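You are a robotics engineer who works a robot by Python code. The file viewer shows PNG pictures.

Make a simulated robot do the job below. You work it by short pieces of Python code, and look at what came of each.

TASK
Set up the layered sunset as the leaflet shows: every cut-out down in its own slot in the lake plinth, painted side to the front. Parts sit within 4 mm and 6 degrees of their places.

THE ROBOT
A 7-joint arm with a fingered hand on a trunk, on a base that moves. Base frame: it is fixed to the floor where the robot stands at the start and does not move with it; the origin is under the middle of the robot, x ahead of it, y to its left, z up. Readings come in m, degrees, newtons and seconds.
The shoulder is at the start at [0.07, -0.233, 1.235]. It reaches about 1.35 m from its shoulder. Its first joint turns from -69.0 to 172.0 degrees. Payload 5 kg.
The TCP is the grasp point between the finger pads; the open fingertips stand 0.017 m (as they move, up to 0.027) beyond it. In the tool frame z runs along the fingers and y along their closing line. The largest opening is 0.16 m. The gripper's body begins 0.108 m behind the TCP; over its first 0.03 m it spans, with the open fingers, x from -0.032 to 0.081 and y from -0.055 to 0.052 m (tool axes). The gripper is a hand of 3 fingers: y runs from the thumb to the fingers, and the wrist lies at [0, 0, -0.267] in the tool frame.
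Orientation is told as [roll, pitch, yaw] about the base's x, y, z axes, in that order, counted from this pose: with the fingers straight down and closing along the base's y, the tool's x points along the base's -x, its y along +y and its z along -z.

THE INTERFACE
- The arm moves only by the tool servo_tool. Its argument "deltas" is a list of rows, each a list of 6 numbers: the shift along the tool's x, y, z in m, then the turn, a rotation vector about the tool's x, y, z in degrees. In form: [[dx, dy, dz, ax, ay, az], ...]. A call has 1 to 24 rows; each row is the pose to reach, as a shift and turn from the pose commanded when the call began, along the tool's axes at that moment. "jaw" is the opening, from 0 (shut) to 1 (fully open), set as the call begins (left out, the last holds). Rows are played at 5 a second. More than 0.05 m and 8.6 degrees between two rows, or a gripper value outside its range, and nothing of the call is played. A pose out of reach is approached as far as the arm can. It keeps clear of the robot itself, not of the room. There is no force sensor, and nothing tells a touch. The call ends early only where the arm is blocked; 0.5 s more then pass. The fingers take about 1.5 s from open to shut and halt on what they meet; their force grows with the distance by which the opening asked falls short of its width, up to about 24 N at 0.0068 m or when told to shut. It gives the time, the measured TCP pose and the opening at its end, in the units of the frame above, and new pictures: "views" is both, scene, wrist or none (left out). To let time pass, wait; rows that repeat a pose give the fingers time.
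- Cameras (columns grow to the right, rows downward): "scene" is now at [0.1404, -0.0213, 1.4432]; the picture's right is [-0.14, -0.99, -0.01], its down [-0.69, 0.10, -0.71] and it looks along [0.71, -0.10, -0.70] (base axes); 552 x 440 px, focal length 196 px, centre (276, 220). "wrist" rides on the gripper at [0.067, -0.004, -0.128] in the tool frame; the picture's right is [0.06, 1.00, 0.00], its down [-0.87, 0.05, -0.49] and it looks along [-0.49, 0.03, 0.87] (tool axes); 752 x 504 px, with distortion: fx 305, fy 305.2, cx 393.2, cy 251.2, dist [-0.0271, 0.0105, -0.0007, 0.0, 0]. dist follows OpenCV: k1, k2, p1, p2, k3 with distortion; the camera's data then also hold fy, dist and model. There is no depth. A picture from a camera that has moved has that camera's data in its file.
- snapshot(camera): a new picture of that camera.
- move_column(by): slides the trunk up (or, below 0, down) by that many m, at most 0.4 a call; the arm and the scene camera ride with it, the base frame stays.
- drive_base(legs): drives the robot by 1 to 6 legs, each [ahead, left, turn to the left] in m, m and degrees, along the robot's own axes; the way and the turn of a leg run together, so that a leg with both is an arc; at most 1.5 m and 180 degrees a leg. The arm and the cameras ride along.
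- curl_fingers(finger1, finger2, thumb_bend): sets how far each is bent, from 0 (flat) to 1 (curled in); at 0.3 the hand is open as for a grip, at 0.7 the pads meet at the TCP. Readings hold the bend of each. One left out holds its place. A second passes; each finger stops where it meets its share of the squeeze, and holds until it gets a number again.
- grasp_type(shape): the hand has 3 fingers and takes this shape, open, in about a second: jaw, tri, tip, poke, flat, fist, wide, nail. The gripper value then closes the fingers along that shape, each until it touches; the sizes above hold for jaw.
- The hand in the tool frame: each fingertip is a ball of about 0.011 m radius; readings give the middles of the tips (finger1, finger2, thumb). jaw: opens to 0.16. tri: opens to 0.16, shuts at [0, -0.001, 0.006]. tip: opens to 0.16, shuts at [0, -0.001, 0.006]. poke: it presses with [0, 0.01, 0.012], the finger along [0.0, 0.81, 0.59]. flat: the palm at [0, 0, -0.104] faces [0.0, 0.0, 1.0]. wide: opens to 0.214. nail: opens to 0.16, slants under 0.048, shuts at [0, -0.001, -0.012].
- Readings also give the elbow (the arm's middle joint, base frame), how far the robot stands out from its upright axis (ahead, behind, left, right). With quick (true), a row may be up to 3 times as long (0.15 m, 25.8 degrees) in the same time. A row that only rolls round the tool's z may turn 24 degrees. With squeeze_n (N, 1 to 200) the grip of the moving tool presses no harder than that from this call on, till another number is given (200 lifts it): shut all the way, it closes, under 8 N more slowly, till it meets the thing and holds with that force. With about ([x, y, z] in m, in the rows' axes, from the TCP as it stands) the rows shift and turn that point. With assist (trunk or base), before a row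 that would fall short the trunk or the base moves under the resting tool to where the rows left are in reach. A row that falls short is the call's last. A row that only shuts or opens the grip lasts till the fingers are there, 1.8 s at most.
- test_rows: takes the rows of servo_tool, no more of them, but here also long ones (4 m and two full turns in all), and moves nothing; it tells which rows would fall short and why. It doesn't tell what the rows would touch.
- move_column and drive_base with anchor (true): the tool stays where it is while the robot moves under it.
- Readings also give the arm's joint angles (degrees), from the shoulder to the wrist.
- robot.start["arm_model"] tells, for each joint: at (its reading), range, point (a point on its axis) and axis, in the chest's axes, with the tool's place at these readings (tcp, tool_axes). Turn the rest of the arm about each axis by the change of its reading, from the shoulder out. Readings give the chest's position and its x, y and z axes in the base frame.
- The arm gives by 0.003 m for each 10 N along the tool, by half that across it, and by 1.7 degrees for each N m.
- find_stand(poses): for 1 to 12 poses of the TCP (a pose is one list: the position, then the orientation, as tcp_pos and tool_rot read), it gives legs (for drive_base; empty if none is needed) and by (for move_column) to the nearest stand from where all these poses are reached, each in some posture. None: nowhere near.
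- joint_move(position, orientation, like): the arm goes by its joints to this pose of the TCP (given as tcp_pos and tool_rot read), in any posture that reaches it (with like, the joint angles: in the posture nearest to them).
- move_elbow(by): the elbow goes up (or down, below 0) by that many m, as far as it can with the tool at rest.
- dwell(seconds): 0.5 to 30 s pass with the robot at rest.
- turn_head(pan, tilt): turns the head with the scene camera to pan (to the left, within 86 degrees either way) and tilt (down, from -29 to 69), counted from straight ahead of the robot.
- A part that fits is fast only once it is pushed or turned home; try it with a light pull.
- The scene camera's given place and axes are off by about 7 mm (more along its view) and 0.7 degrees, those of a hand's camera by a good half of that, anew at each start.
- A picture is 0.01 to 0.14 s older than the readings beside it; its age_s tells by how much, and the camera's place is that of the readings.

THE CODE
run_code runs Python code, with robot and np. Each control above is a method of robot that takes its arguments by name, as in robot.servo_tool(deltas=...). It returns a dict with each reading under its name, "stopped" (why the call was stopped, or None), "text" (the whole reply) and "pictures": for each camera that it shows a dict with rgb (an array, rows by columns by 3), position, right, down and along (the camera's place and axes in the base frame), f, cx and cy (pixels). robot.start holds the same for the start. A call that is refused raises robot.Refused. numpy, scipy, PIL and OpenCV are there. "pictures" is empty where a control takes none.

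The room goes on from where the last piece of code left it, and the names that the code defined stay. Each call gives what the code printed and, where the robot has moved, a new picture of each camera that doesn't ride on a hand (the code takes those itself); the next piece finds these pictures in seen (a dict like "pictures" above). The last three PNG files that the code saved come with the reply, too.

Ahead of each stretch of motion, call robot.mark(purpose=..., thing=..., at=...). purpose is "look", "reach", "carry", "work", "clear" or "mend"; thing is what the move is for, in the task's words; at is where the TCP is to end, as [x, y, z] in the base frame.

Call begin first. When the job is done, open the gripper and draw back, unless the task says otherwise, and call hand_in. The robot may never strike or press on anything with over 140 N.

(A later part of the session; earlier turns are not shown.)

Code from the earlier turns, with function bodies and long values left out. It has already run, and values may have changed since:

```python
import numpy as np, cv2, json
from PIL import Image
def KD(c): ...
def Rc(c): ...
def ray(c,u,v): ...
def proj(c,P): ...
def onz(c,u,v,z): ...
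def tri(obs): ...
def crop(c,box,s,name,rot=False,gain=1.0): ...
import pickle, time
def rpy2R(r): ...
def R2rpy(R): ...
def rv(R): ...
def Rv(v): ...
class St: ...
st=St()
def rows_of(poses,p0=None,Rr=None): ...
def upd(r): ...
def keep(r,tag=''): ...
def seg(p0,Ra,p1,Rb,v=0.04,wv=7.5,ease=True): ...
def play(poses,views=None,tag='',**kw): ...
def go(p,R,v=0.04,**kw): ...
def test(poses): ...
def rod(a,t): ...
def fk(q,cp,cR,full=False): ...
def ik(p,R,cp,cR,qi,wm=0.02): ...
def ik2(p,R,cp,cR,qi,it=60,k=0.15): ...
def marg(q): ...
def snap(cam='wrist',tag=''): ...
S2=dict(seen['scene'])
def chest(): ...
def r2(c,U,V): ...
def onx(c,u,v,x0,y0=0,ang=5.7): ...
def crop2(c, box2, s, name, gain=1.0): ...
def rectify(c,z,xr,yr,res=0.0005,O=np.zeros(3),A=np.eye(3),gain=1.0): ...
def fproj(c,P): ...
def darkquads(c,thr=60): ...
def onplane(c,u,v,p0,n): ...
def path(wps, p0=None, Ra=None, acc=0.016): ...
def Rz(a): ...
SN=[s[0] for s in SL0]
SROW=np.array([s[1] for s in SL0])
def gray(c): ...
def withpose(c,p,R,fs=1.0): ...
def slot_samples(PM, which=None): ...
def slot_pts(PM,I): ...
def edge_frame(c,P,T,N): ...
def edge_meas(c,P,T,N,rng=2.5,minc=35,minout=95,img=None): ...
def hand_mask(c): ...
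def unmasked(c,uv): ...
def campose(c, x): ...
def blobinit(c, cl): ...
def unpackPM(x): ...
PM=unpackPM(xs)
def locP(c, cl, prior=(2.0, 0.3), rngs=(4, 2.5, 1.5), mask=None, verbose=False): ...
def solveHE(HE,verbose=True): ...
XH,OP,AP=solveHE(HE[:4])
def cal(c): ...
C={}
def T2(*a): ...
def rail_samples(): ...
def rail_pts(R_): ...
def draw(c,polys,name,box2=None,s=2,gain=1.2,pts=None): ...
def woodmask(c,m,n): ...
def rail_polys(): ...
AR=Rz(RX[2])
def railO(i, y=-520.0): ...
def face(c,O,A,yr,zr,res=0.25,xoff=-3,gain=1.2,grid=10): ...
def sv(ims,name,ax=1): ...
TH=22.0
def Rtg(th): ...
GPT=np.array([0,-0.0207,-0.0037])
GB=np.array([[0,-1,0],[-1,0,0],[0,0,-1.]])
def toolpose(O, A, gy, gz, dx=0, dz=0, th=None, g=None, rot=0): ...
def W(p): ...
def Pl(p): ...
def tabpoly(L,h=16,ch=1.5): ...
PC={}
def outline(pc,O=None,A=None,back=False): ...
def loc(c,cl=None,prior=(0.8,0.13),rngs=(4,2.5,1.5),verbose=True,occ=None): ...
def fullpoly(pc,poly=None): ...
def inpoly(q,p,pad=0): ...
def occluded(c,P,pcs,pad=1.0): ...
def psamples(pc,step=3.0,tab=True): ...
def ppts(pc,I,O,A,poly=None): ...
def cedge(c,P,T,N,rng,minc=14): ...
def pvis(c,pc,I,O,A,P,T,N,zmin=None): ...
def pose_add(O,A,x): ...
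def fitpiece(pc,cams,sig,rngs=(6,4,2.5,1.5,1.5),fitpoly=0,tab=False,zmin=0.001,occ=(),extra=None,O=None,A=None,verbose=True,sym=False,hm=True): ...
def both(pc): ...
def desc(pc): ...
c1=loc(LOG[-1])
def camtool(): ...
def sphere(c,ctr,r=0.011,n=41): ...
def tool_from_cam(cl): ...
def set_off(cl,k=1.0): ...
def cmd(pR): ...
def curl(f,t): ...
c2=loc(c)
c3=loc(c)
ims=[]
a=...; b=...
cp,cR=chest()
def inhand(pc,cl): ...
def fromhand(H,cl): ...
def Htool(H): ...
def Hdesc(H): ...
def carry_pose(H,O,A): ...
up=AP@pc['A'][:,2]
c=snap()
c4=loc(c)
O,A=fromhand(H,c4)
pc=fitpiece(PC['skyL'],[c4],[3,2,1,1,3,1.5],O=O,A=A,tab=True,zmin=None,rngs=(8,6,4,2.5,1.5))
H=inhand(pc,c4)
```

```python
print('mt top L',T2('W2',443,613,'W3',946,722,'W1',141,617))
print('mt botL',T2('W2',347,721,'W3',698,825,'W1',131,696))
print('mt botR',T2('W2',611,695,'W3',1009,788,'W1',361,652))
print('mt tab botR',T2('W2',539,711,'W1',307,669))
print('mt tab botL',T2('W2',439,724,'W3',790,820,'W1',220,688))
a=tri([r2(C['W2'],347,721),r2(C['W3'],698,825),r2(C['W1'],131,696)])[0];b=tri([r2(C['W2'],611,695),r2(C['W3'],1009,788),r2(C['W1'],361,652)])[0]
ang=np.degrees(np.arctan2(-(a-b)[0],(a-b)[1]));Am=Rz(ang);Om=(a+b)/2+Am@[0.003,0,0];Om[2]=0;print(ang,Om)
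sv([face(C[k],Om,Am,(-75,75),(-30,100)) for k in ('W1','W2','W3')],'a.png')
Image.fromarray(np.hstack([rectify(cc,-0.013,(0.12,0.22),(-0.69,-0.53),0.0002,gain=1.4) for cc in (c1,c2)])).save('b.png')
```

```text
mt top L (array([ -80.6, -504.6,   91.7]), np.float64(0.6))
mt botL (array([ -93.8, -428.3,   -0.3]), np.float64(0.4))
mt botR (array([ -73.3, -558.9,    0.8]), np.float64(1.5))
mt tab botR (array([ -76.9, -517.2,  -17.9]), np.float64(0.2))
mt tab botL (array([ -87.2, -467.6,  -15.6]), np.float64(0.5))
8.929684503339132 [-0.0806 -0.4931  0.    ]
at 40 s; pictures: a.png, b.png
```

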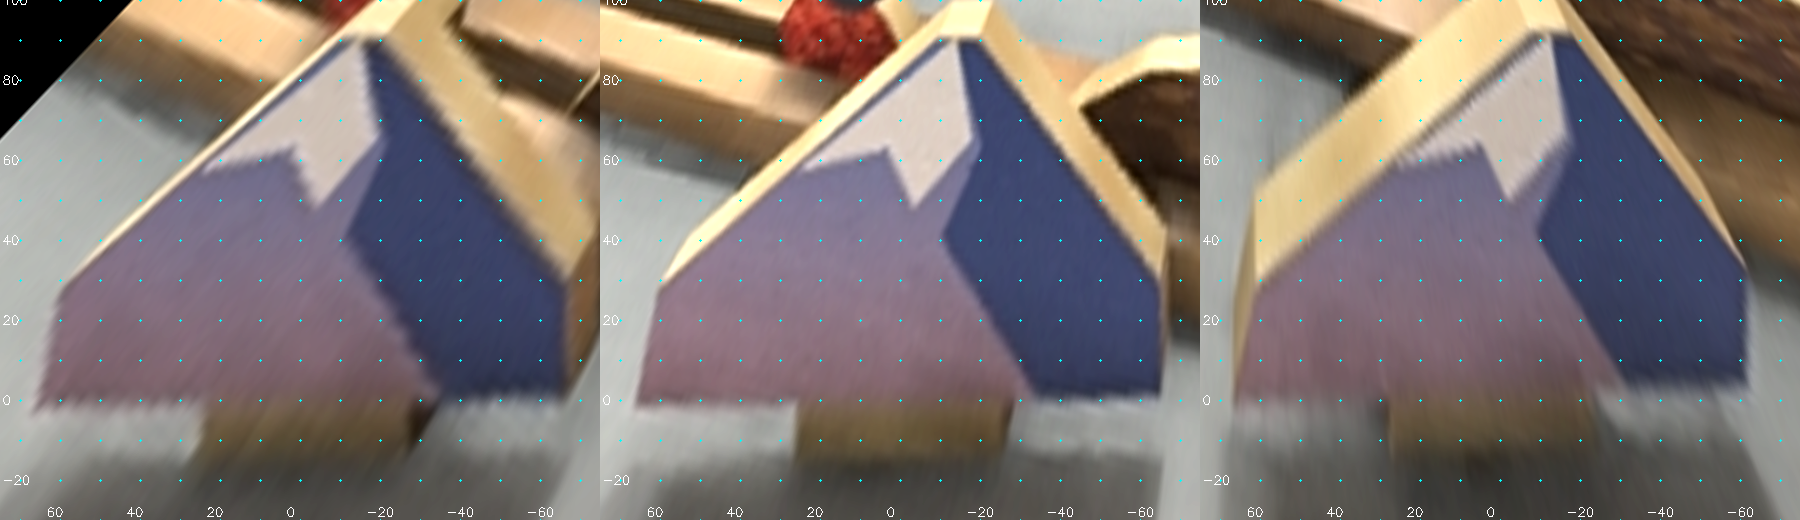

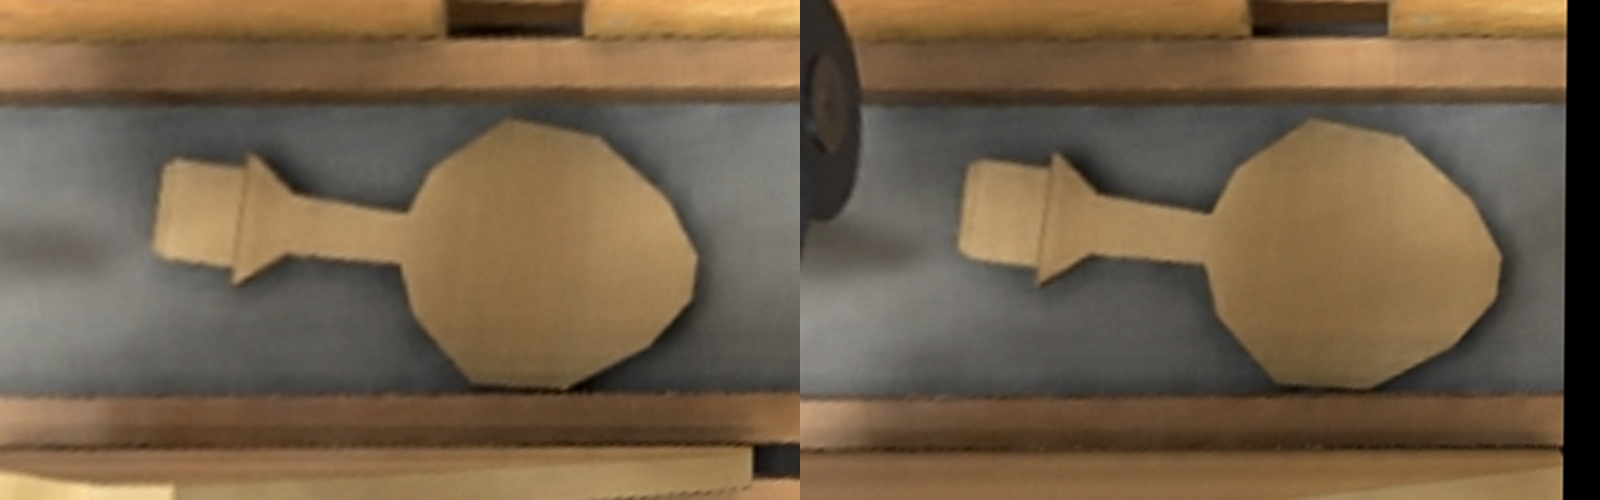

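```python
TABH=16.5;TH=16.0
def gradimg(c):
    if 'gx' not in c:
        a=cv2.GaussianBlur(c['rgb'].astype(np.float32),(0,0),0.7)
        c['gx']=cv2.Sobel(a,cv2.CV_32F,1,0,ksize=3)/8;c['gy']=cv2.Sobel(a,cv2.CV_32F,0,1,ksize=3)/8
    return c['gx'],c['gy']
def escore(c,P,T,N):
    gx,gy=gradimg(c);uv,n=edge_frame(c,P,T,N);u=uv.astype(np.float32)
    g=cv2.remap(gx,u[None,:,0],u[None,:,1],cv2.INTER_LINEAR)[0]*n[:,:1]+cv2.remap(gy,u[None,:,0],u[None,:,1],cv2.INTER_LINEAR)[0]*n[:,1:]
    return np.sqrt(np.minimum(np.linalg.norm(g,axis=1),45))
def about(O,A,g,x):
    # move pose by x (mm,deg in the piece frame) about piece point g (mm)
    A2=A@Rv(x[3:6]);return O+A@(g+x[:3])/1000-A2@g/1000,A2
def fithand(pc,cl,H,span=(1,2,2,1.5,4,1.5),sig=(0.8,2,2,1.5,4,2),verbose=True,n=2500,zmin=None,occ=()):
    O,A=fromhand(H,cl);Ot,At=Htool(H);g=At.T@(GPT-Ot)*1000;g[0]=0
    I=psamples(pc,step=2.5);P,T,N=ppts(pc,I,O,A);ok=pvis(cl,pc,I,O,A,P,T,N,zmin)&unmasked(cl,fproj(cl,P))
    if occ: ok&=~occluded(cl,P,occ)
    I=I[ok];P0,T0_,N0=ppts(pc,I,np.zeros(3),np.eye(3))
    # weight by length in the picture
    wt=np.minimum(np.linalg.norm(fproj(cl,P[ok]+T[ok]*0.001)-fproj(cl,P[ok]),axis=1),1.2)
    def sc(x):
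        Ox,Ax=about(O,A,g,x);return (escore(cl,P0@Ax.T+Ox,T0_@Ax.T,N0@Ax.T)*wt).sum()/wt.sum()-0.01*((x/np.array(sig))**2).sum()
    rs=np.random.RandomState(0);span=np.array(span,float)
    X=np.r_[np.zeros((1,6)),rs.randn(n//2,6)*span*0.7];S=np.array([sc(x) for x in X])
    for s_ in (0.35,0.2,0.12,0.07,0.04):
        k=np.argsort(-S)[:12];Xn=X[rs.choice(k,n//8)]+rs.randn(n//8,6)*span*s_
        X=np.r_[X[k],Xn];S=np.r_[S[k],[sc(x) for x in Xn]]
    xb=X[S.argmax()];O1,A1=about(O,A,g,xb)
    def extra(Ox,Ax):
        return np.r_[A.T@(Ox+Ax@g/1000-O-A@g/1000)*1000,rv(A.T@Ax)]/np.array(sig)
    out=fitpiece(pc,[cl],[50]*6,O=O1,A=A1,tab=True,zmin=zmin,rngs=(1.5,1.2,1.2),extra=extra,verbose=verbose,occ=occ)
    Hn=inhand(out,cl)
    if verbose: print('coarse',np.round(xb,1),round(S.max(),2),Hdesc(Hn),desc(out))
    return out,Hn
t0=time.time()
pc,H=fithand(PC['skyL'],c4,H);print(time.time()-t0)
draw(c4,both(pc),'a.png',(540,560,1060,860),s=6,gain=1.3)
```

```text
fit n [160] med 0.16 inl 0.94 x [-0.15  0.17  0.24  0.07  0.02 -0.13] sd [0.22 0.13 0.19 0.05 0.09 0.08]
coarse [ 0.4  0.1 -0.3  0.1 -0.6  0.5] 4.9 grip point in piece [ -0.4  -1.2 136.7] piece rot in hand [0.44 0.36 0.07] O [ 228.5 -560.6   46.1] rot [ 0.35 -4.38  0.2 ]
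1.930133581161499
at 40 s; pictures: a.png
```

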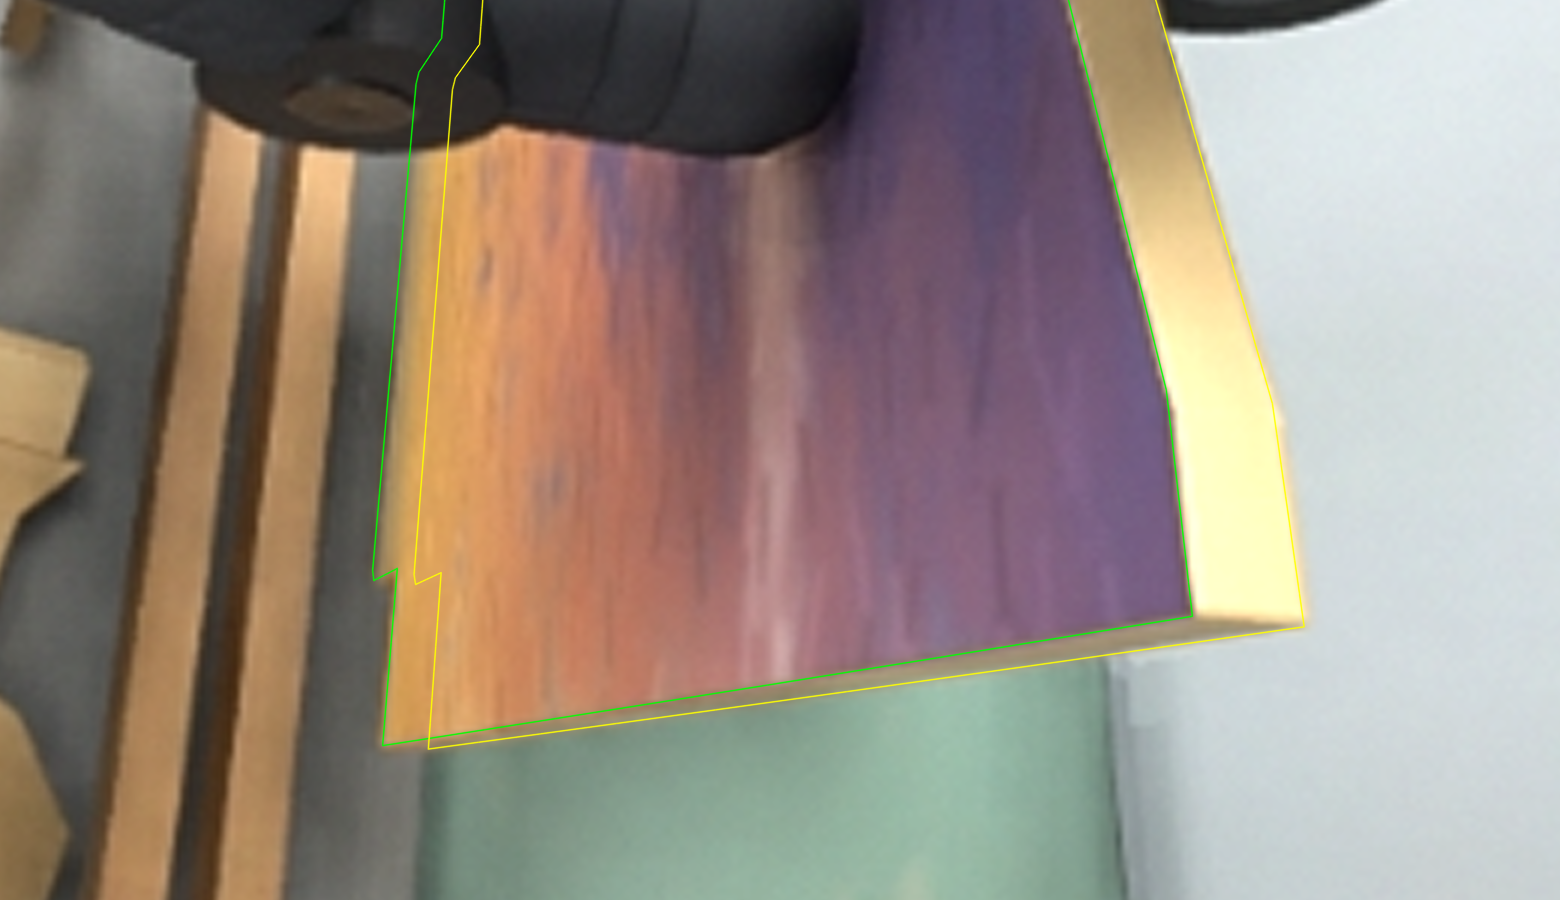

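```python
TABH=14.6
def tabpoly(L,h=14.6,ch=0): return [(-L/2,0),(-L/2,-h),(L/2,-h),(L/2,0)]
def ppts(pc,I,O,A,poly=None):
    q=fullpoly(pc,poly);i=I[:,0].astype(int);t=I[:,1:2];a=q[i];b=q[(i+1)%len(q)]
    p=a+(b-a)*t;d=(b-a)/np.linalg.norm(b-a,axis=1)[:,None]
    P=np.c_[I[:,2]*3,p]/1000@A.T+O;T=np.c_[0*t,d]@A.T;N=np.c_[0*t,d[:,1],-d[:,0]]@A.T
    return P,T,N
def slotO(k,z=0): i=SN.index(k);return np.array([PM['rx'][SROW[i]],PM['cy'][i],z/1000])
def slot_polys():
    out=[]
    for i in range(20):
        q=np.array([[1,1],[1,-1],[-1,-1],[-1,1],[1,1]])*[PM['w']/2,PM['L'][i]/2]+[PM['rx'][SROW[i]],PM['cy'][i]];out.append(np.c_[q,np.zeros(5)])
    return out
pc,H=fithand(PC['skyL'],c4,H)
I3=np.eye(3)
def wp(H,p,A=I3,bl=0.05,v=0.042): a=carry_pose(H,np.array(p,float)/1000,A);return (a[0],a[1],bl,v)
pp=path([wp(H,[190,-555,160]),wp(H,[140,-450,188]),wp(H,[95,-300,185],bl=0.1),wp(H,[95,120,70],bl=0.04),wp(H,[100,120,24],v=0.015)])
print(len(pp),test(pp[1::2]))
play(pp)
c=snap();c5=loc(c)
pc,H=fithand(PC['skyL'],c5,H)
draw(c5,slot_polys()+both(pc),'a.png',(300,320,1100,1008),s=4,gain=1.1)
print(st.last['elbow'])
```

```text
fit n [179] med 0.15 inl 0.93 x [-0.07  0.4  -0.08  0.14  0.07 -0.  ] sd [0.12 0.13 0.17 0.05 0.05 0.08]
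coarse [-0.1 -0.   0.1 -0.1 -0.2  0. ] 4.95 grip point in piece [ -0.4  -1.2 136.8] piece rot in hand [0.46 0.24 0.11] O [ 228.8 -560.5   46.1] rot [ 0.36 -4.5   0.24]
24 every row is in reach
fingertips at the last pose, as now bent (base frame): [[0.693, 0.315, 1.041], [0.69, 0.345, 1.04], [0.716, 0.333, 1.034]]
t 45.4 p [0.6848 0.3292 1.031 ] err mm [-0.2 -0.3  0.7] deg [ 0.07 -0.02 -0.09] w 0.0143
loc n 189 0 med 0.103 x [ 1.78 -0.77 -0.48  0.13  0.09 -0.04]
fit n [130] med 0.11 inl 0.94 x [-0.17  0.03 -0.13 -0.    0.14  0.09] sd [0.11 0.2  0.19 0.1  0.06 0.13]
coarse [-0.4 -0.1  0.3  0.  -0.4 -0.3] 5.27 grip point in piece [ -0.2  -1.1 136.6] piece rot in hand [ 0.48  0.02 -0.1 ] O [ 99.5 118.1  25.3] rot [-0.03 -0.14 -0.29]
[0.6366, -0.0566, 1.5558]
at 45 s; pictures: scene, a.png
```

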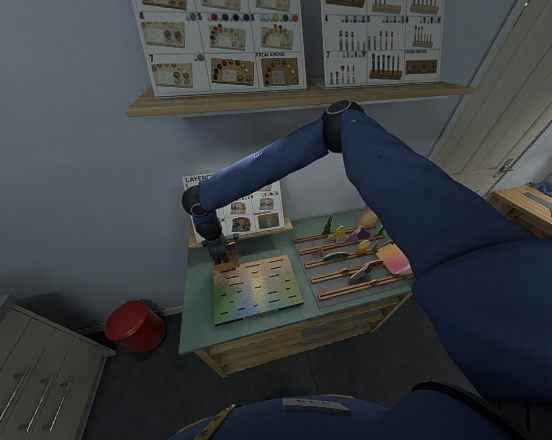

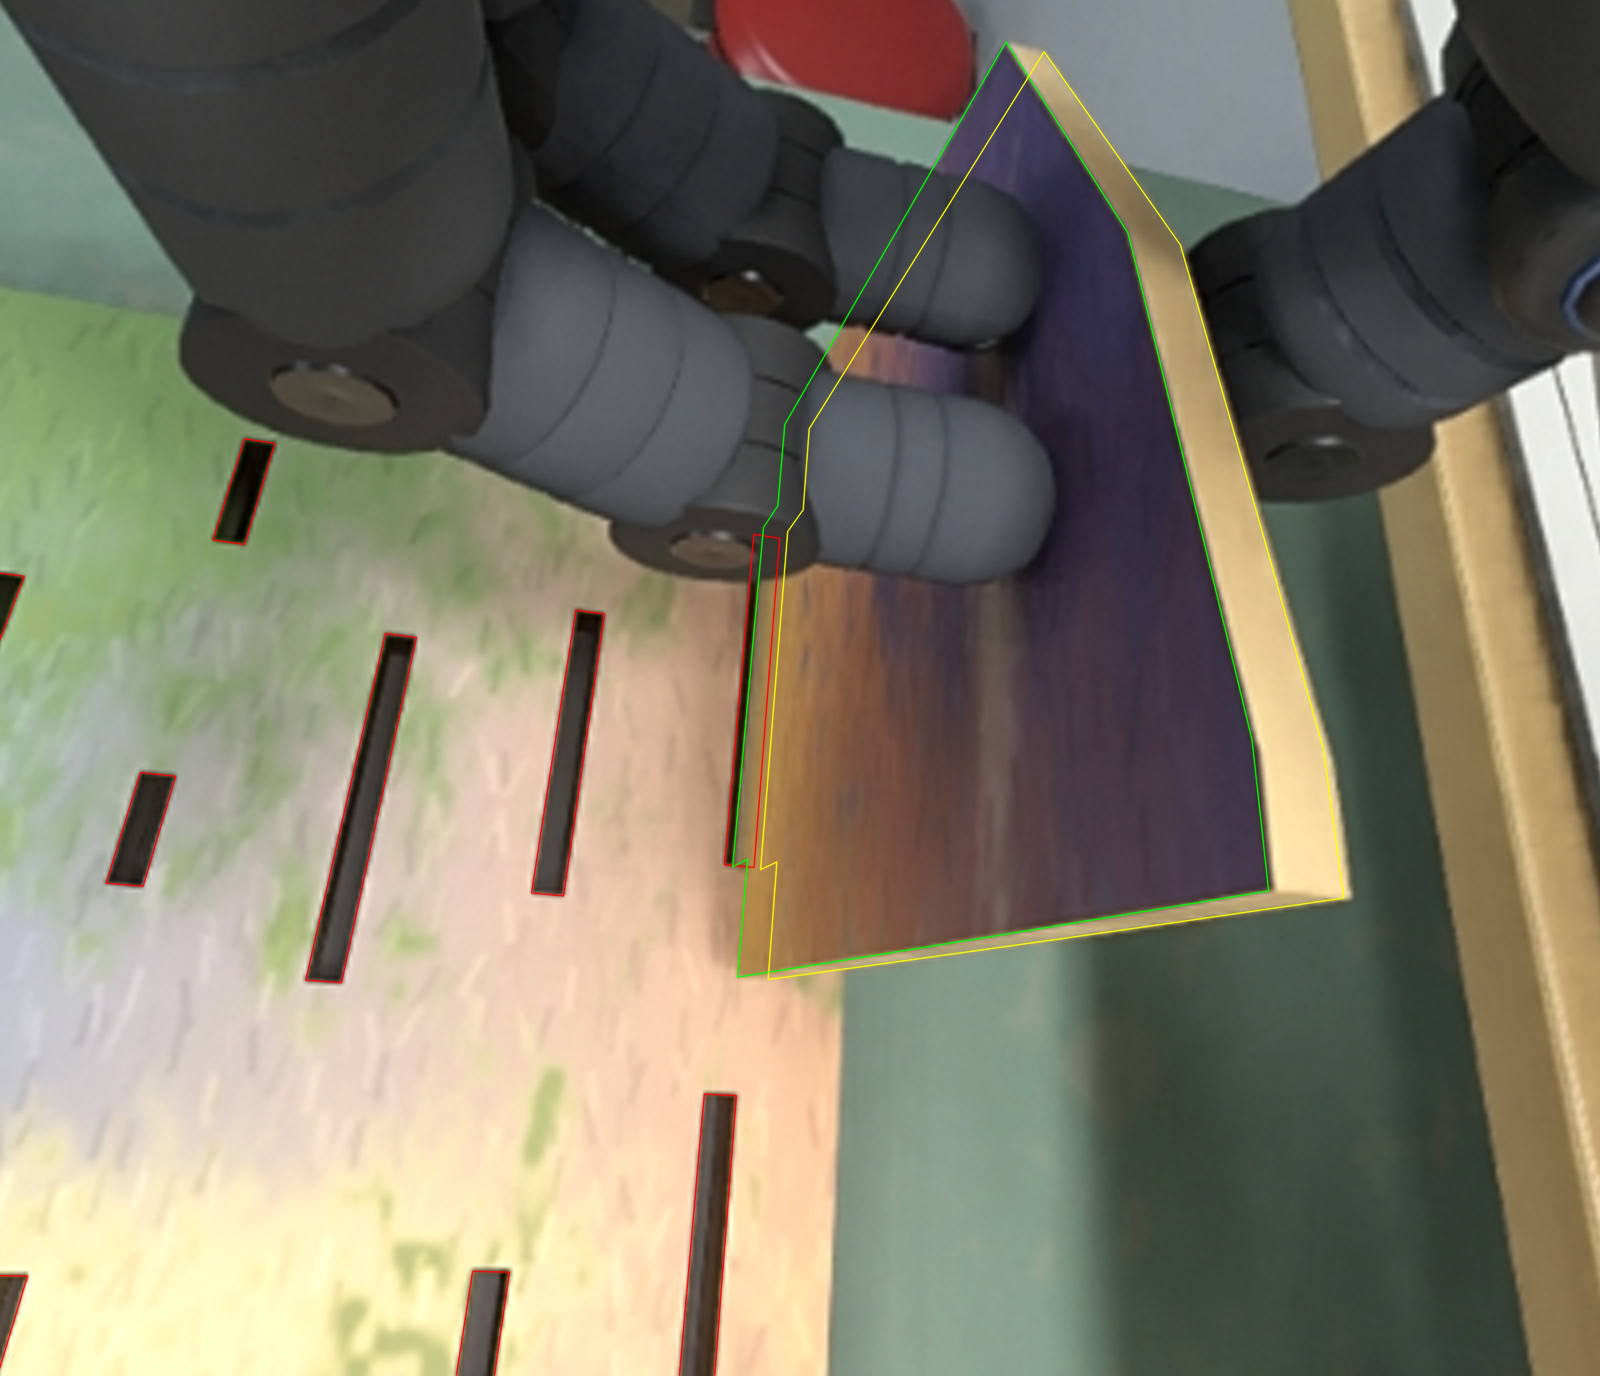

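```python
def rel(pc,O,A=I3,p=None,R=None):
    # commanded tool pose that takes the measured held piece pc to O,A
    p=st.p if p is None else p;R=st.R if R is None else R
    D=AP@A@pc['A'].T@AP.T;o0=OP+AP@pc['O'];o1=OP+AP@np.array(O)
    return o1+D@(p-o0),D@R
def insert(pc,k,z1=19.5,z2=10,A=I3,dx=0,dy=0,**kw):
    d=np.array([dx,dy,0])/1000
    a=rel(pc,slotO(k,z1)+d,A);b=rel(pc,slotO(k,z2)+d,A)
    return play(path([(a[0],a[1],0,0.003),(b[0],b[1],0,0.003)]),**kw)
def check(k,H,box=(300,320,1100,1008),name='a.png',s=3,gain=1.2,**kw):
    c=snap();cl=loc(c,occ=[q for q in PLACED.values()]+[dict(PC[k],**dict(zip('OA',fromhand(H,cal(c)))))] )
    pc,H=fithand(PC[k],cl,H,**kw);print('rel slot',np.round((pc['O']-slotO(k))*1000,1))
    draw(cl,slot_polys()+both(pc),name,box,s=s,gain=gain);st.cl=cl
    return pc,H
PLACED={}
insert(pc,'skyL')
pc,H=check('skyL',H,zmin=0.0005,span=(1,2,3,1,2,1))
```

```text
t 47.1 p [0.6858 0.3299 1.0154] err mm [ 0.3 -1.5  0.4] deg [ 0.05 -0.06  0.12] w 0.0143
loc n 159 0 med 0.134 x [-0.27 -1.23 -0.28  0.09 -0.04  0.01]
fit n [113] med 0.11 inl 0.98 x [ 0.17  0.06  0.14  0.04 -0.12 -0.  ] sd [0.2  0.18 0.19 0.08 0.09 0.12]
coarse [ 0.1  0.  -0.1 -0.1  0.4 -0.1] 5.15 grip point in piece [ -0.2  -1.1 136.7] piece rot in hand [ 0.43  0.32 -0.17] O [ 99.5 120.    8.7] rot [-0.09  0.12  0.11]
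rel slot [-0.5  0.   8.7]
at 47 s; pictures: scene, a.png
```

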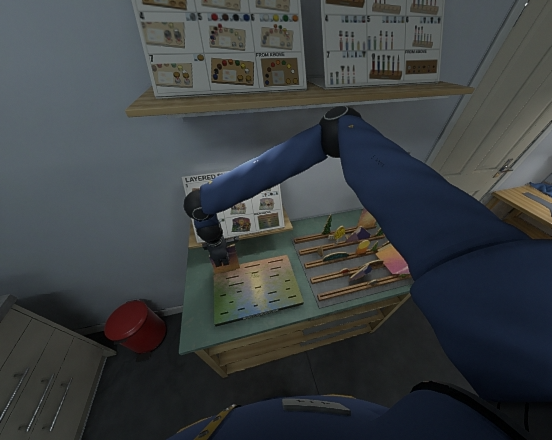

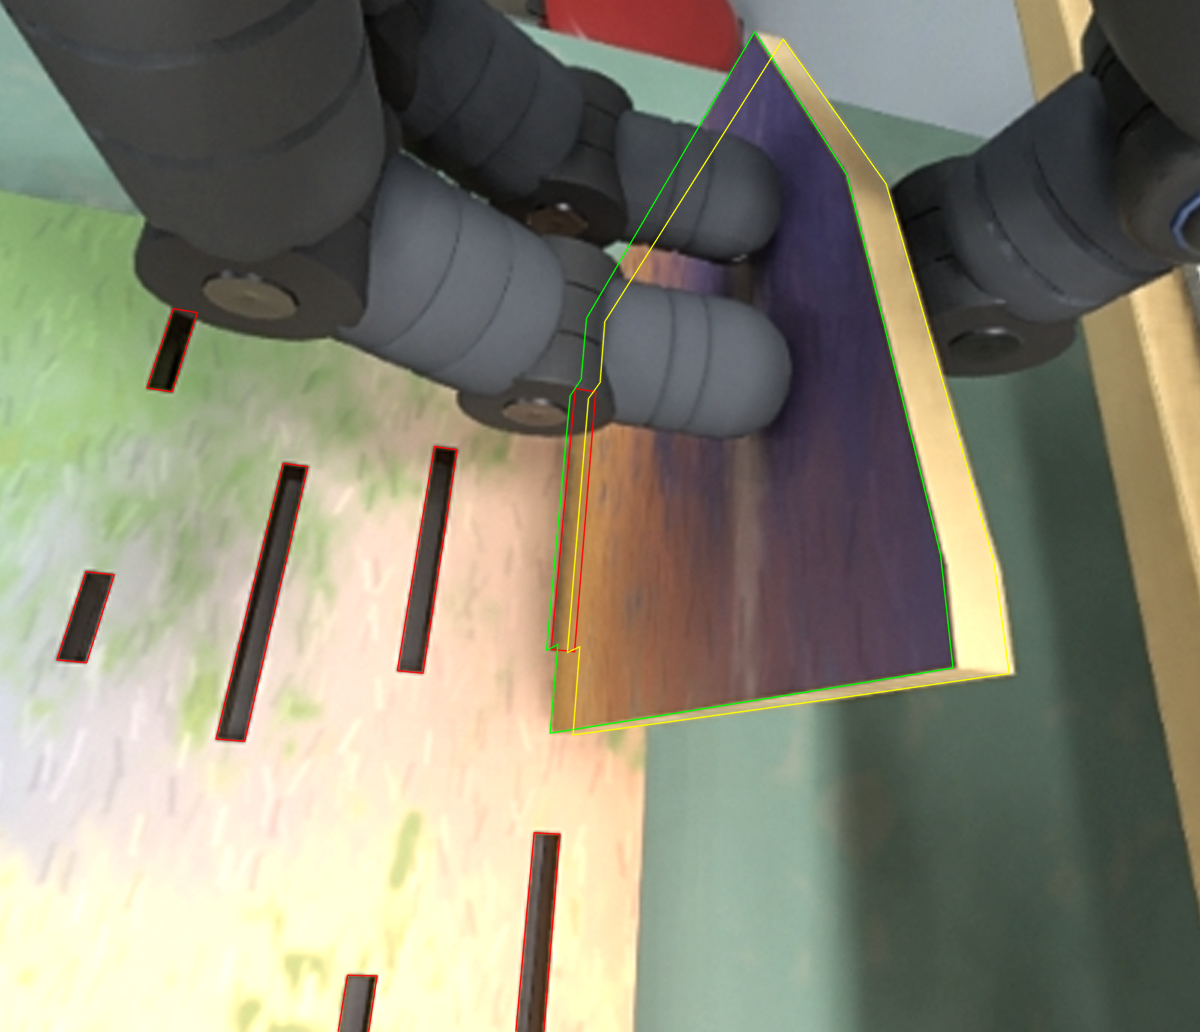

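```python
robot.mark(purpose='work',thing='left sky panel',at=[float(x) for x in rel(pc,slotO('skyL',-0.7))[0]])
def seat(pc,k,z=-0.7,lean=0,dx=0):
    a=rel(pc,slotO(k,z)+[dx/1000,0,0],Rv([0,lean,0]));return play(path([(a[0],a[1],0,0.003)]))
seat(pc,'skyL',lean=1.3,dx=0.1)
pc,H=check('skyL',H,zmin=0.001,span=(1,2,2,1,2,1))
```

```text
t 48.3 p [0.6886 0.3311 1.0079] err mm [-0.1 -0.4  1.9] deg [ 0.17 -0.23  0.22] w 0.0143
loc n 158 0 med 0.115 x [-0.28 -0.58 -1.41  0.13 -0.03  0.05]
fit n [122] med 0.12 inl 0.98 x [ 0.14  0.06  0.35  0.04 -0.18 -0.15] sd [0.17 0.18 0.17 0.08 0.07 0.1 ]
coarse [ 0.9  0.1  0.5 -0.2  0.9  0.3] 5.59 grip point in piece [ -0.8  -1.1 135.9] piece rot in hand [ 0.26  1.07 -0.07] O [ 99.6 120.2   2.5] rot [0.13 1.87 0.16]
rel slot [-0.4  0.2  2.5]
at 48 s; pictures: scene, a.png
```

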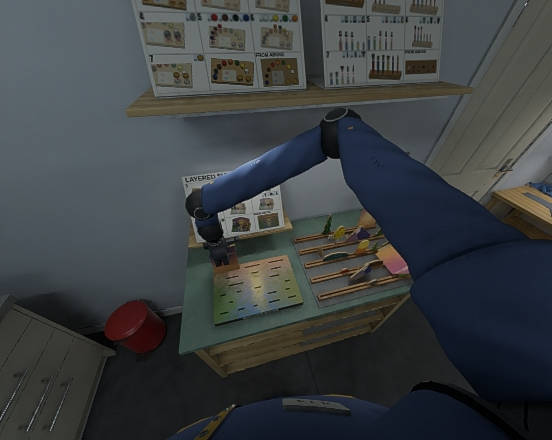

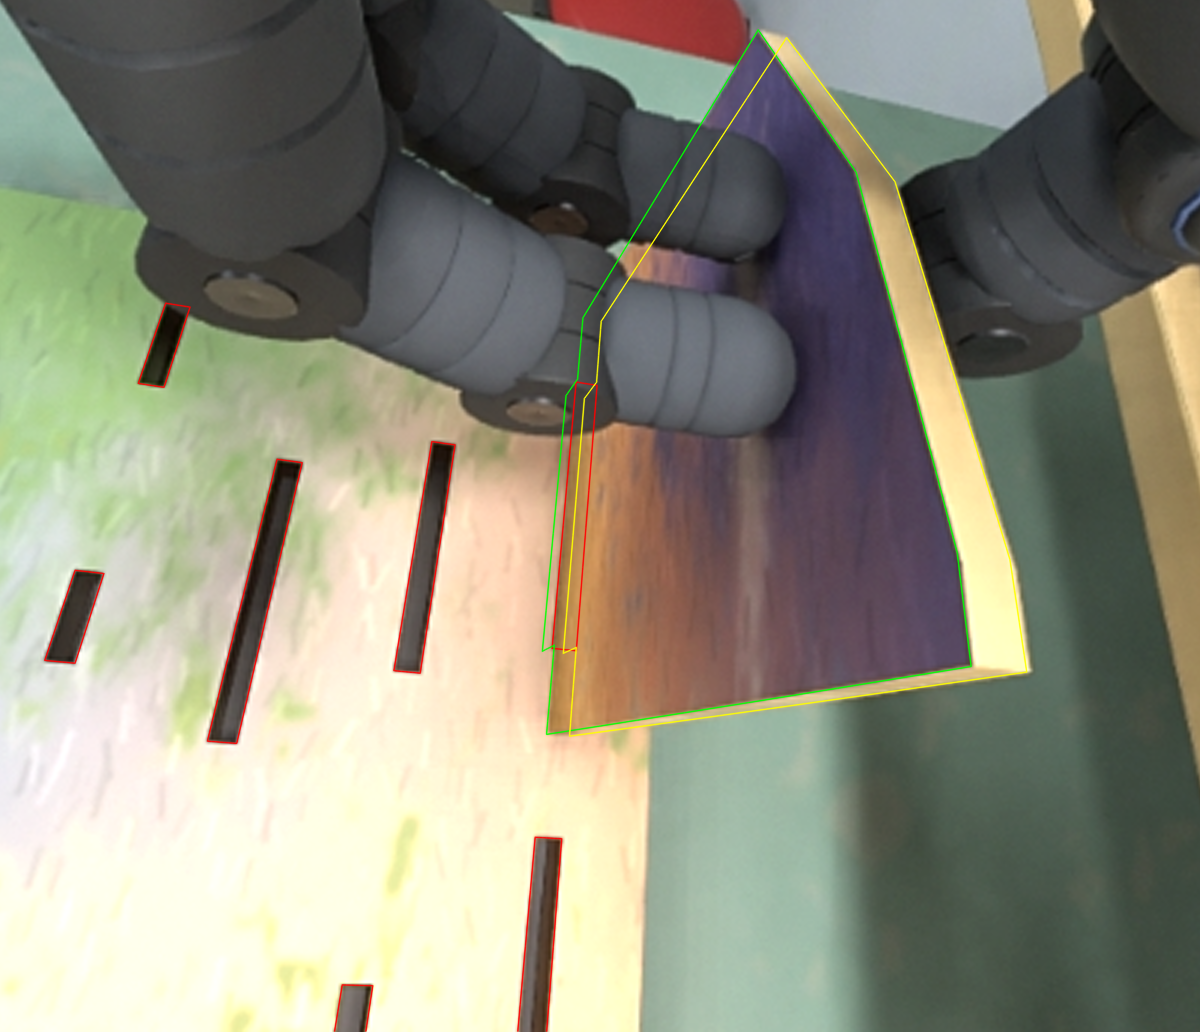

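```python
robot.mark(purpose='clear',thing='left sky panel',at=[float(x) for x in st.p+[0,0,0.06]])
curl(0.75,0.585)
c=snap();cl=loc(c,occ=[pc])
q=fitpiece(pc,[cl],[0.5,0.5,3,0.3,2,0.5],rngs=(5,3,2,1.5));print(desc(q))
draw(cl,slot_polys()+both(q),'a.png',(300,320,1100,1008),s=3)
crop2(cl,(600,580,800,880),8,'b.png',1.4)
```

```text
bend [0.75, 0.75, 0.56] tips [[0.015, -0.0001, -0.001], [-0.015, -0.0002, -0.0013], [0.0004, -0.0379, 0.0035]] w 0.0258 
loc n 156 0 med 0.135 x [-0.1  -0.1  -1.35  0.12 -0.02 -0.02]
fit n [112] med 0.12 inl 0.91 x [-0.24  0.3   4.78 -0.02 -1.51  0.04] sd [0.43 0.18 0.28 0.08 0.2  0.2 ]
O [ 99.6 120.5   7.3] rot [0.12 0.36 0.2 ]
at 49 s; pictures: scene, a.png, b.png
```

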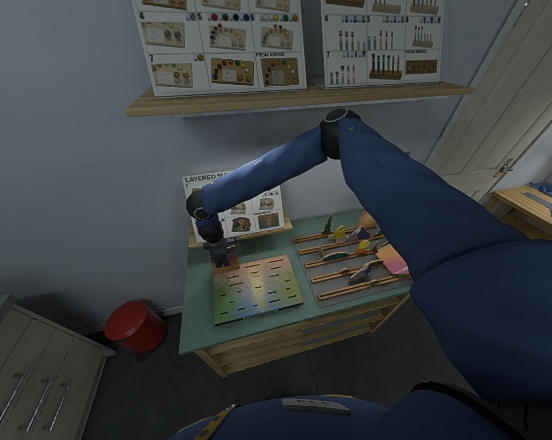

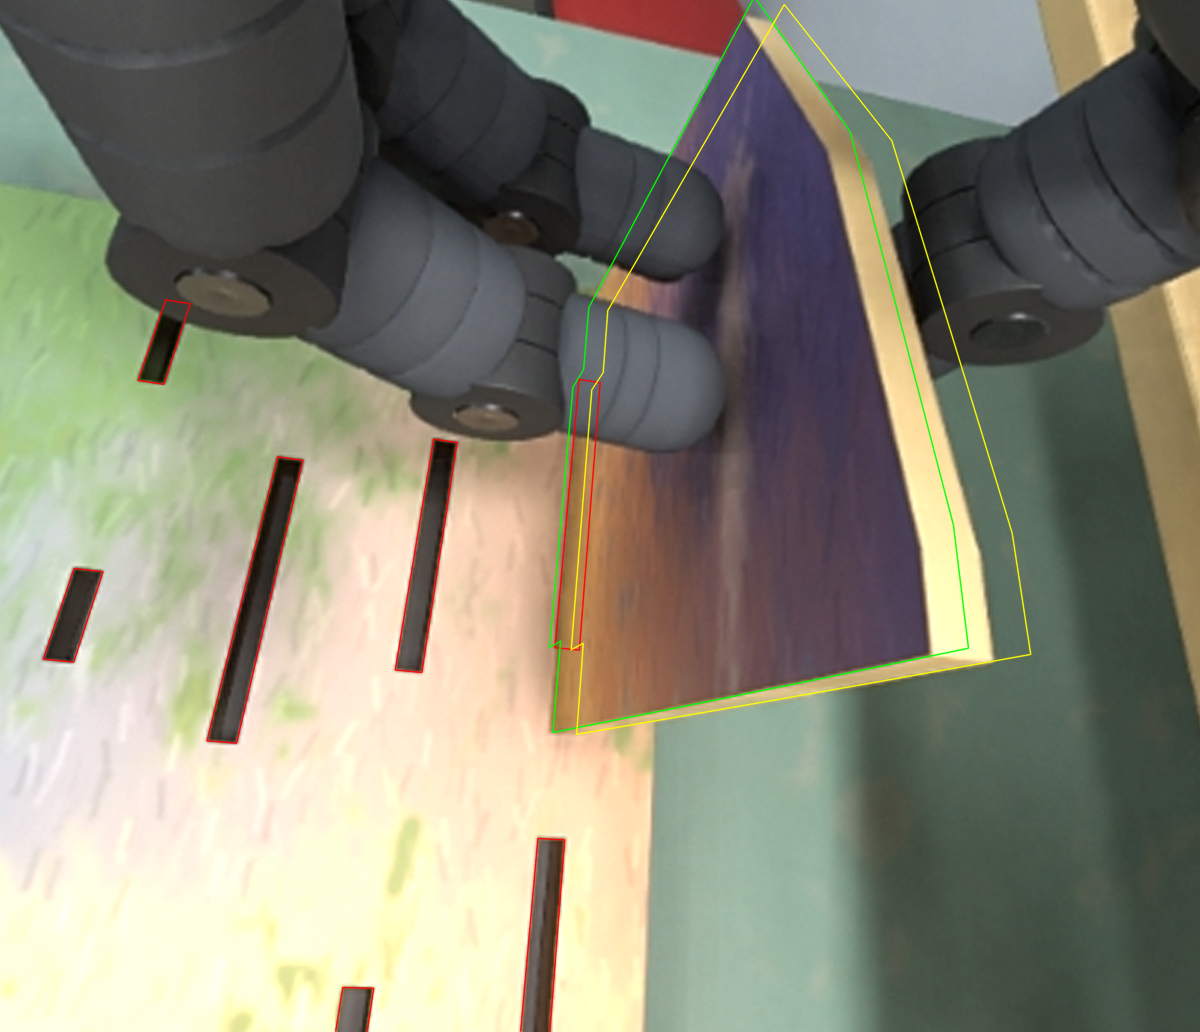

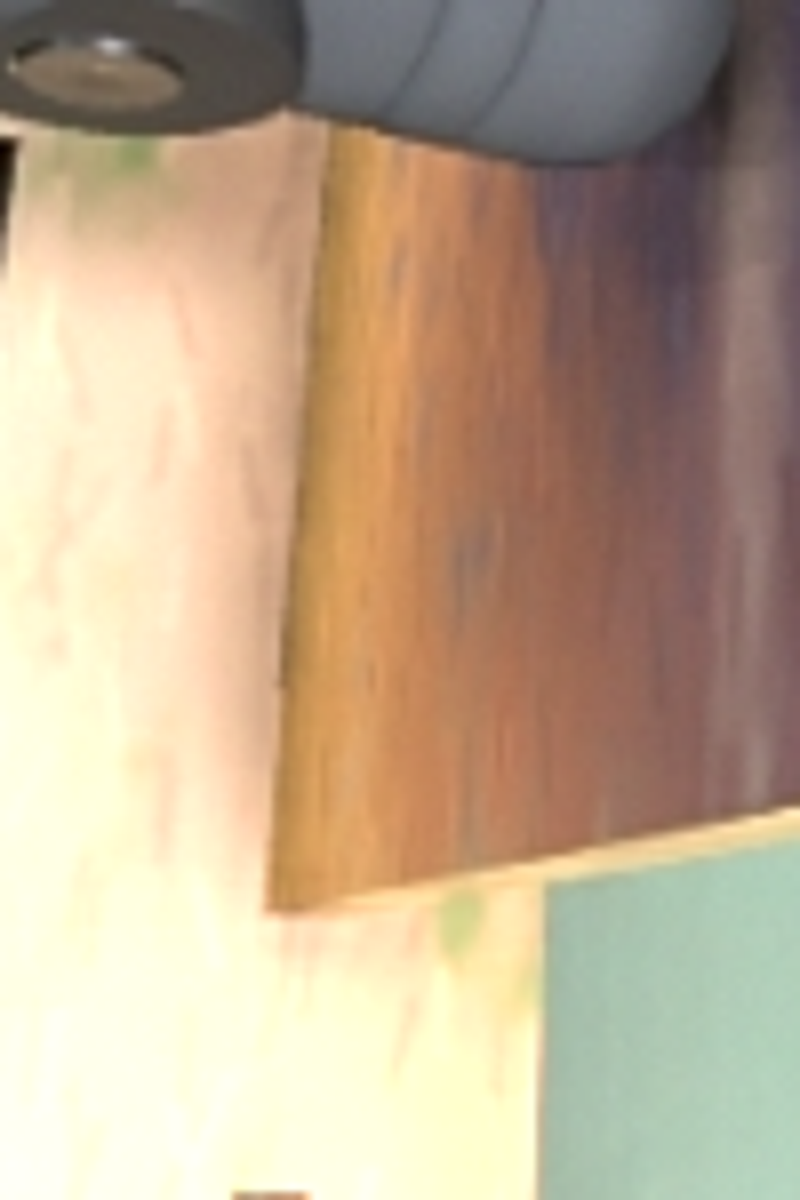

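```python
def fitfree(pc,cams,span,sig,g=(0,0,0),zmin=0.001,occ=(),n=2000,verbose=True,tab=True,rngs=(1.5,1.2,1.2)):
    O,A=pc['O'],pc['A'];g=np.array(g,float);I=psamples(pc,step=2.5,tab=tab);P,T,N=ppts(pc,I,O,A);sets=[];tot=0
    for cl in cams:
        uv=fproj(cl,P);ok=pvis(cl,pc,I,O,A,P,T,N,zmin)&unmasked(cl,uv)&(uv[:,0]>3)&(uv[:,0]<748)&(uv[:,1]>3)&(uv[:,1]<500)
        if occ: ok&=~occluded(cl,P,occ)
        if ok.sum()<2: continue
        wt=np.minimum(np.linalg.norm(fproj(cl,P[ok]+T[ok]*0.001)-uv[ok],axis=1),1.2);tot+=wt.sum()
        sets.append((cl,ppts(pc,I[ok],np.zeros(3),np.eye(3)),wt))
    sig=np.array(sig,float)
    def sc(x):
        Ox,Ax=about(O,A,g,x)
        return sum((escore(cl,a@Ax.T+Ox,b@Ax.T,c_@Ax.T)*wt).sum() for cl,(a,b,c_),wt in sets)/tot-0.01*((x/sig)**2).sum()
    rs=np.random.RandomState(0);span=np.array(span,float)
    X=np.r_[np.zeros((1,6)),rs.randn(n//2,6)*span*0.7];S=np.array([sc(x) for x in X])
    for s_ in (0.35,0.2,0.12,0.07,0.04):
        k=np.argsort(-S)[:12];Xn=X[rs.choice(k,n//8)]+rs.randn(n//8,6)*span*s_
        X=np.r_[X[k],Xn];S=np.r_[S[k],[sc(x) for x in Xn]]
    xb=X[S.argmax()];O1,A1=about(O,A,g,xb)
    def extra(Ox,Ax): return np.r_[A.T@(Ox+Ax@g/1000-O-A@g/1000)*1000,rv(A.T@Ax)]/sig
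    out=fitpiece(pc,cams,[50]*6,O=O1,A=A1,tab=tab,zmin=zmin,rngs=rngs,extra=extra,verbose=verbose,occ=occ)
    if verbose: print('coarse',np.round(xb,1),round(S.max(),2),desc(out))
    return out
q=fitfree(pc,[cl],(0.4,0.5,2,0.3,2,0.4),(0.4,0.5,3,0.3,3,0.4))
draw(cl,slot_polys()+both(q),'a.png',(500,320,1100,860),s=4)
```

```text
fit n [151] med 0.13 inl 0.97 x [-0.04  0.09  0.04  0.05  0.01  0.02] sd [0.13 0.13 0.16 0.06 0.07 0.08]
coarse [ 0.   0.1 -0.1 -0.1 -1.7 -0.2] 5.33 O [ 99.6 120.4   2.4] rot [ 0.12  0.15 -0.  ]
at 49 s; pictures: a.png
```

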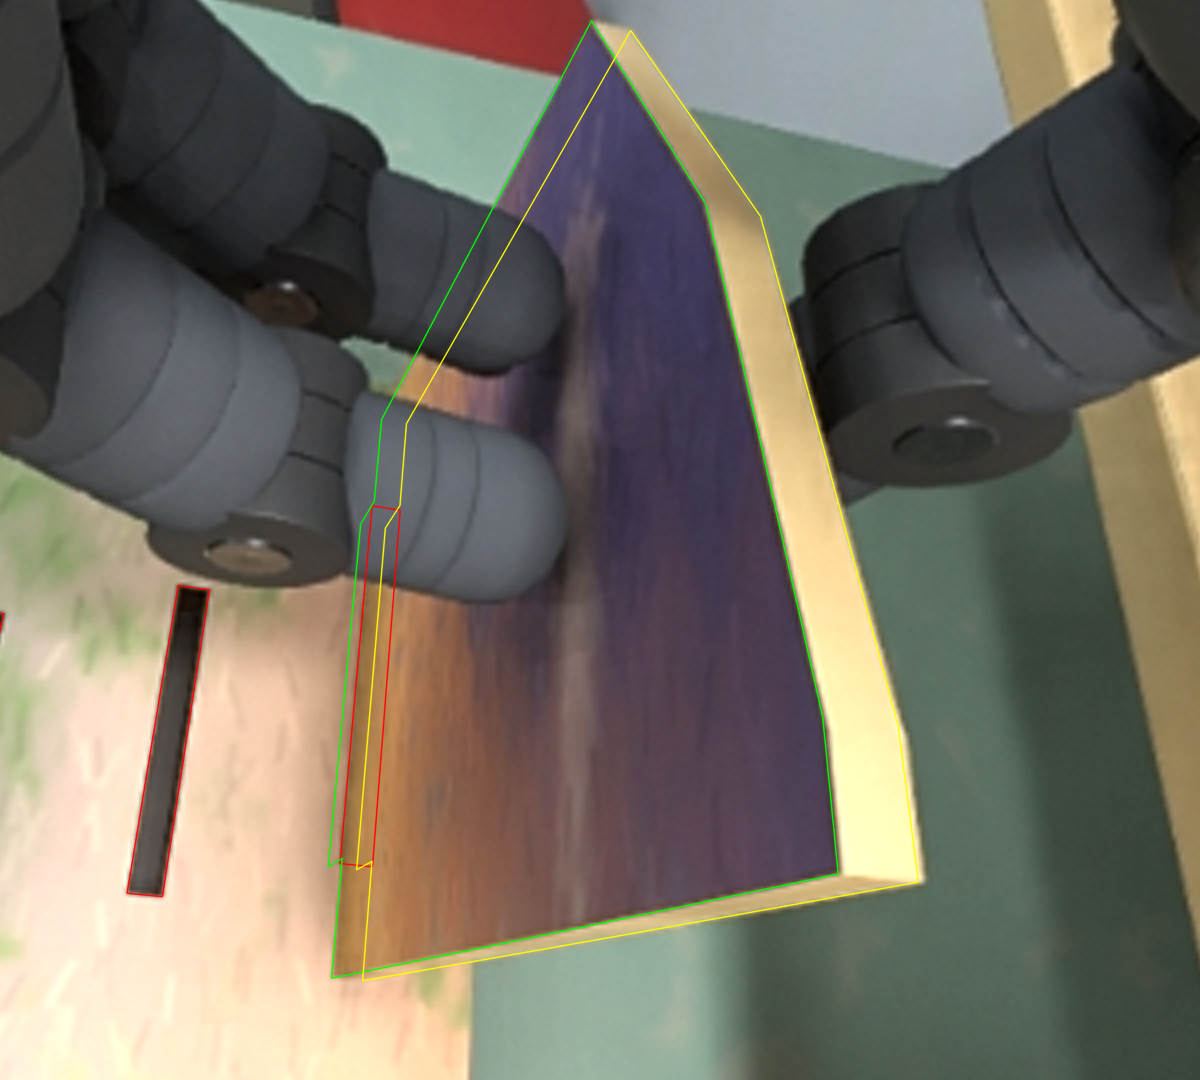

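```python
def shiftpoly(pc,dz):
    p=np.array(pc['poly']);p[1:-1,1]+=dz;return dict(pc,poly=[tuple(x) for x in p],O=pc['O']-pc['A']@[0,0,dz/1000])
PC['skyL']=shiftpoly(PC['skyL'],2.4);PC['skyM']=shiftpoly(PC['skyM'],2.4)
PLACED['skyL']=dict(PC['skyL'],O=slotO('skyL'),A=I3)
UP=AP[:,2]
def gp(p,A=I3,bl=0.05,v=0.042):
    a=toolpose(np.array(p,float)/1000,A,0,0);return (a[0],a[1],bl,v)
pc=PC['skyM'];GZ=162
pre=toolpose(pc['O'],pc['A'],0,GZ,dz=52)
pp=path([(st.p+UP*0.045,st.R,0,0.016),(st.p+UP*0.085,st.R,0.03,0.03),gp([95,-250,240],bl=0.15),gp([205,-680,232],bl=0.04),(pre[0],pre[1],0,0.02)])
print(len(pp),test(pp[1::2]))
robot.mark(purpose='reach',thing='middle sky panel',at=[float(x) for x in toolpose(pc['O'],pc['A'],0,GZ)[0]])
play(pp)
def prelook(k,box=(300,200,1200,1008),span=(0.4,2,0.5,0.2,1.5,0.3),sig=(0.4,3,0.7,0.3,2,0.4),occ=(),s=3,**kw):
    c=snap();cl=loc(c,occ=[PC[k]]+list(occ));q=fitfree(PC[k],[cl],span,sig,occ=occ,**kw)
    draw(cl,rail_polys()+both(q),'a.png',box,s=s);st.cl=cl;return q
pc=prelook('skyM')
```

```text
26 every row is in reach
fingertips at the last pose, as now bent (base frame): [[0.889, -0.494, 1.081], [0.885, -0.464, 1.081], [0.924, -0.475, 1.086]]
t 56.1 p [ 0.8867 -0.4787  1.0787] err mm [-1.   0.7 -2. ] deg [ 0.02 -0.07  0.02] w 0.0255
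loc n 38 219 med 0.099 x [ 1.75 -0.16 -1.02  0.04  0.07  0.03]
fit n [80] med 0.11 inl 0.88 x [ 0.12 -0.22 -0.1  -0.07 -0.04 -0.08] sd [0.39 0.69 0.48 0.23 0.14 0.12]
coarse [-0.1 -0.  -0.1  0.1 -0.1  0.1] 4.7 O [ 214.1 -706.7   -3.7] rot [0.03 1.37 0.31]
at 56 s; pictures: scene, a.png
```

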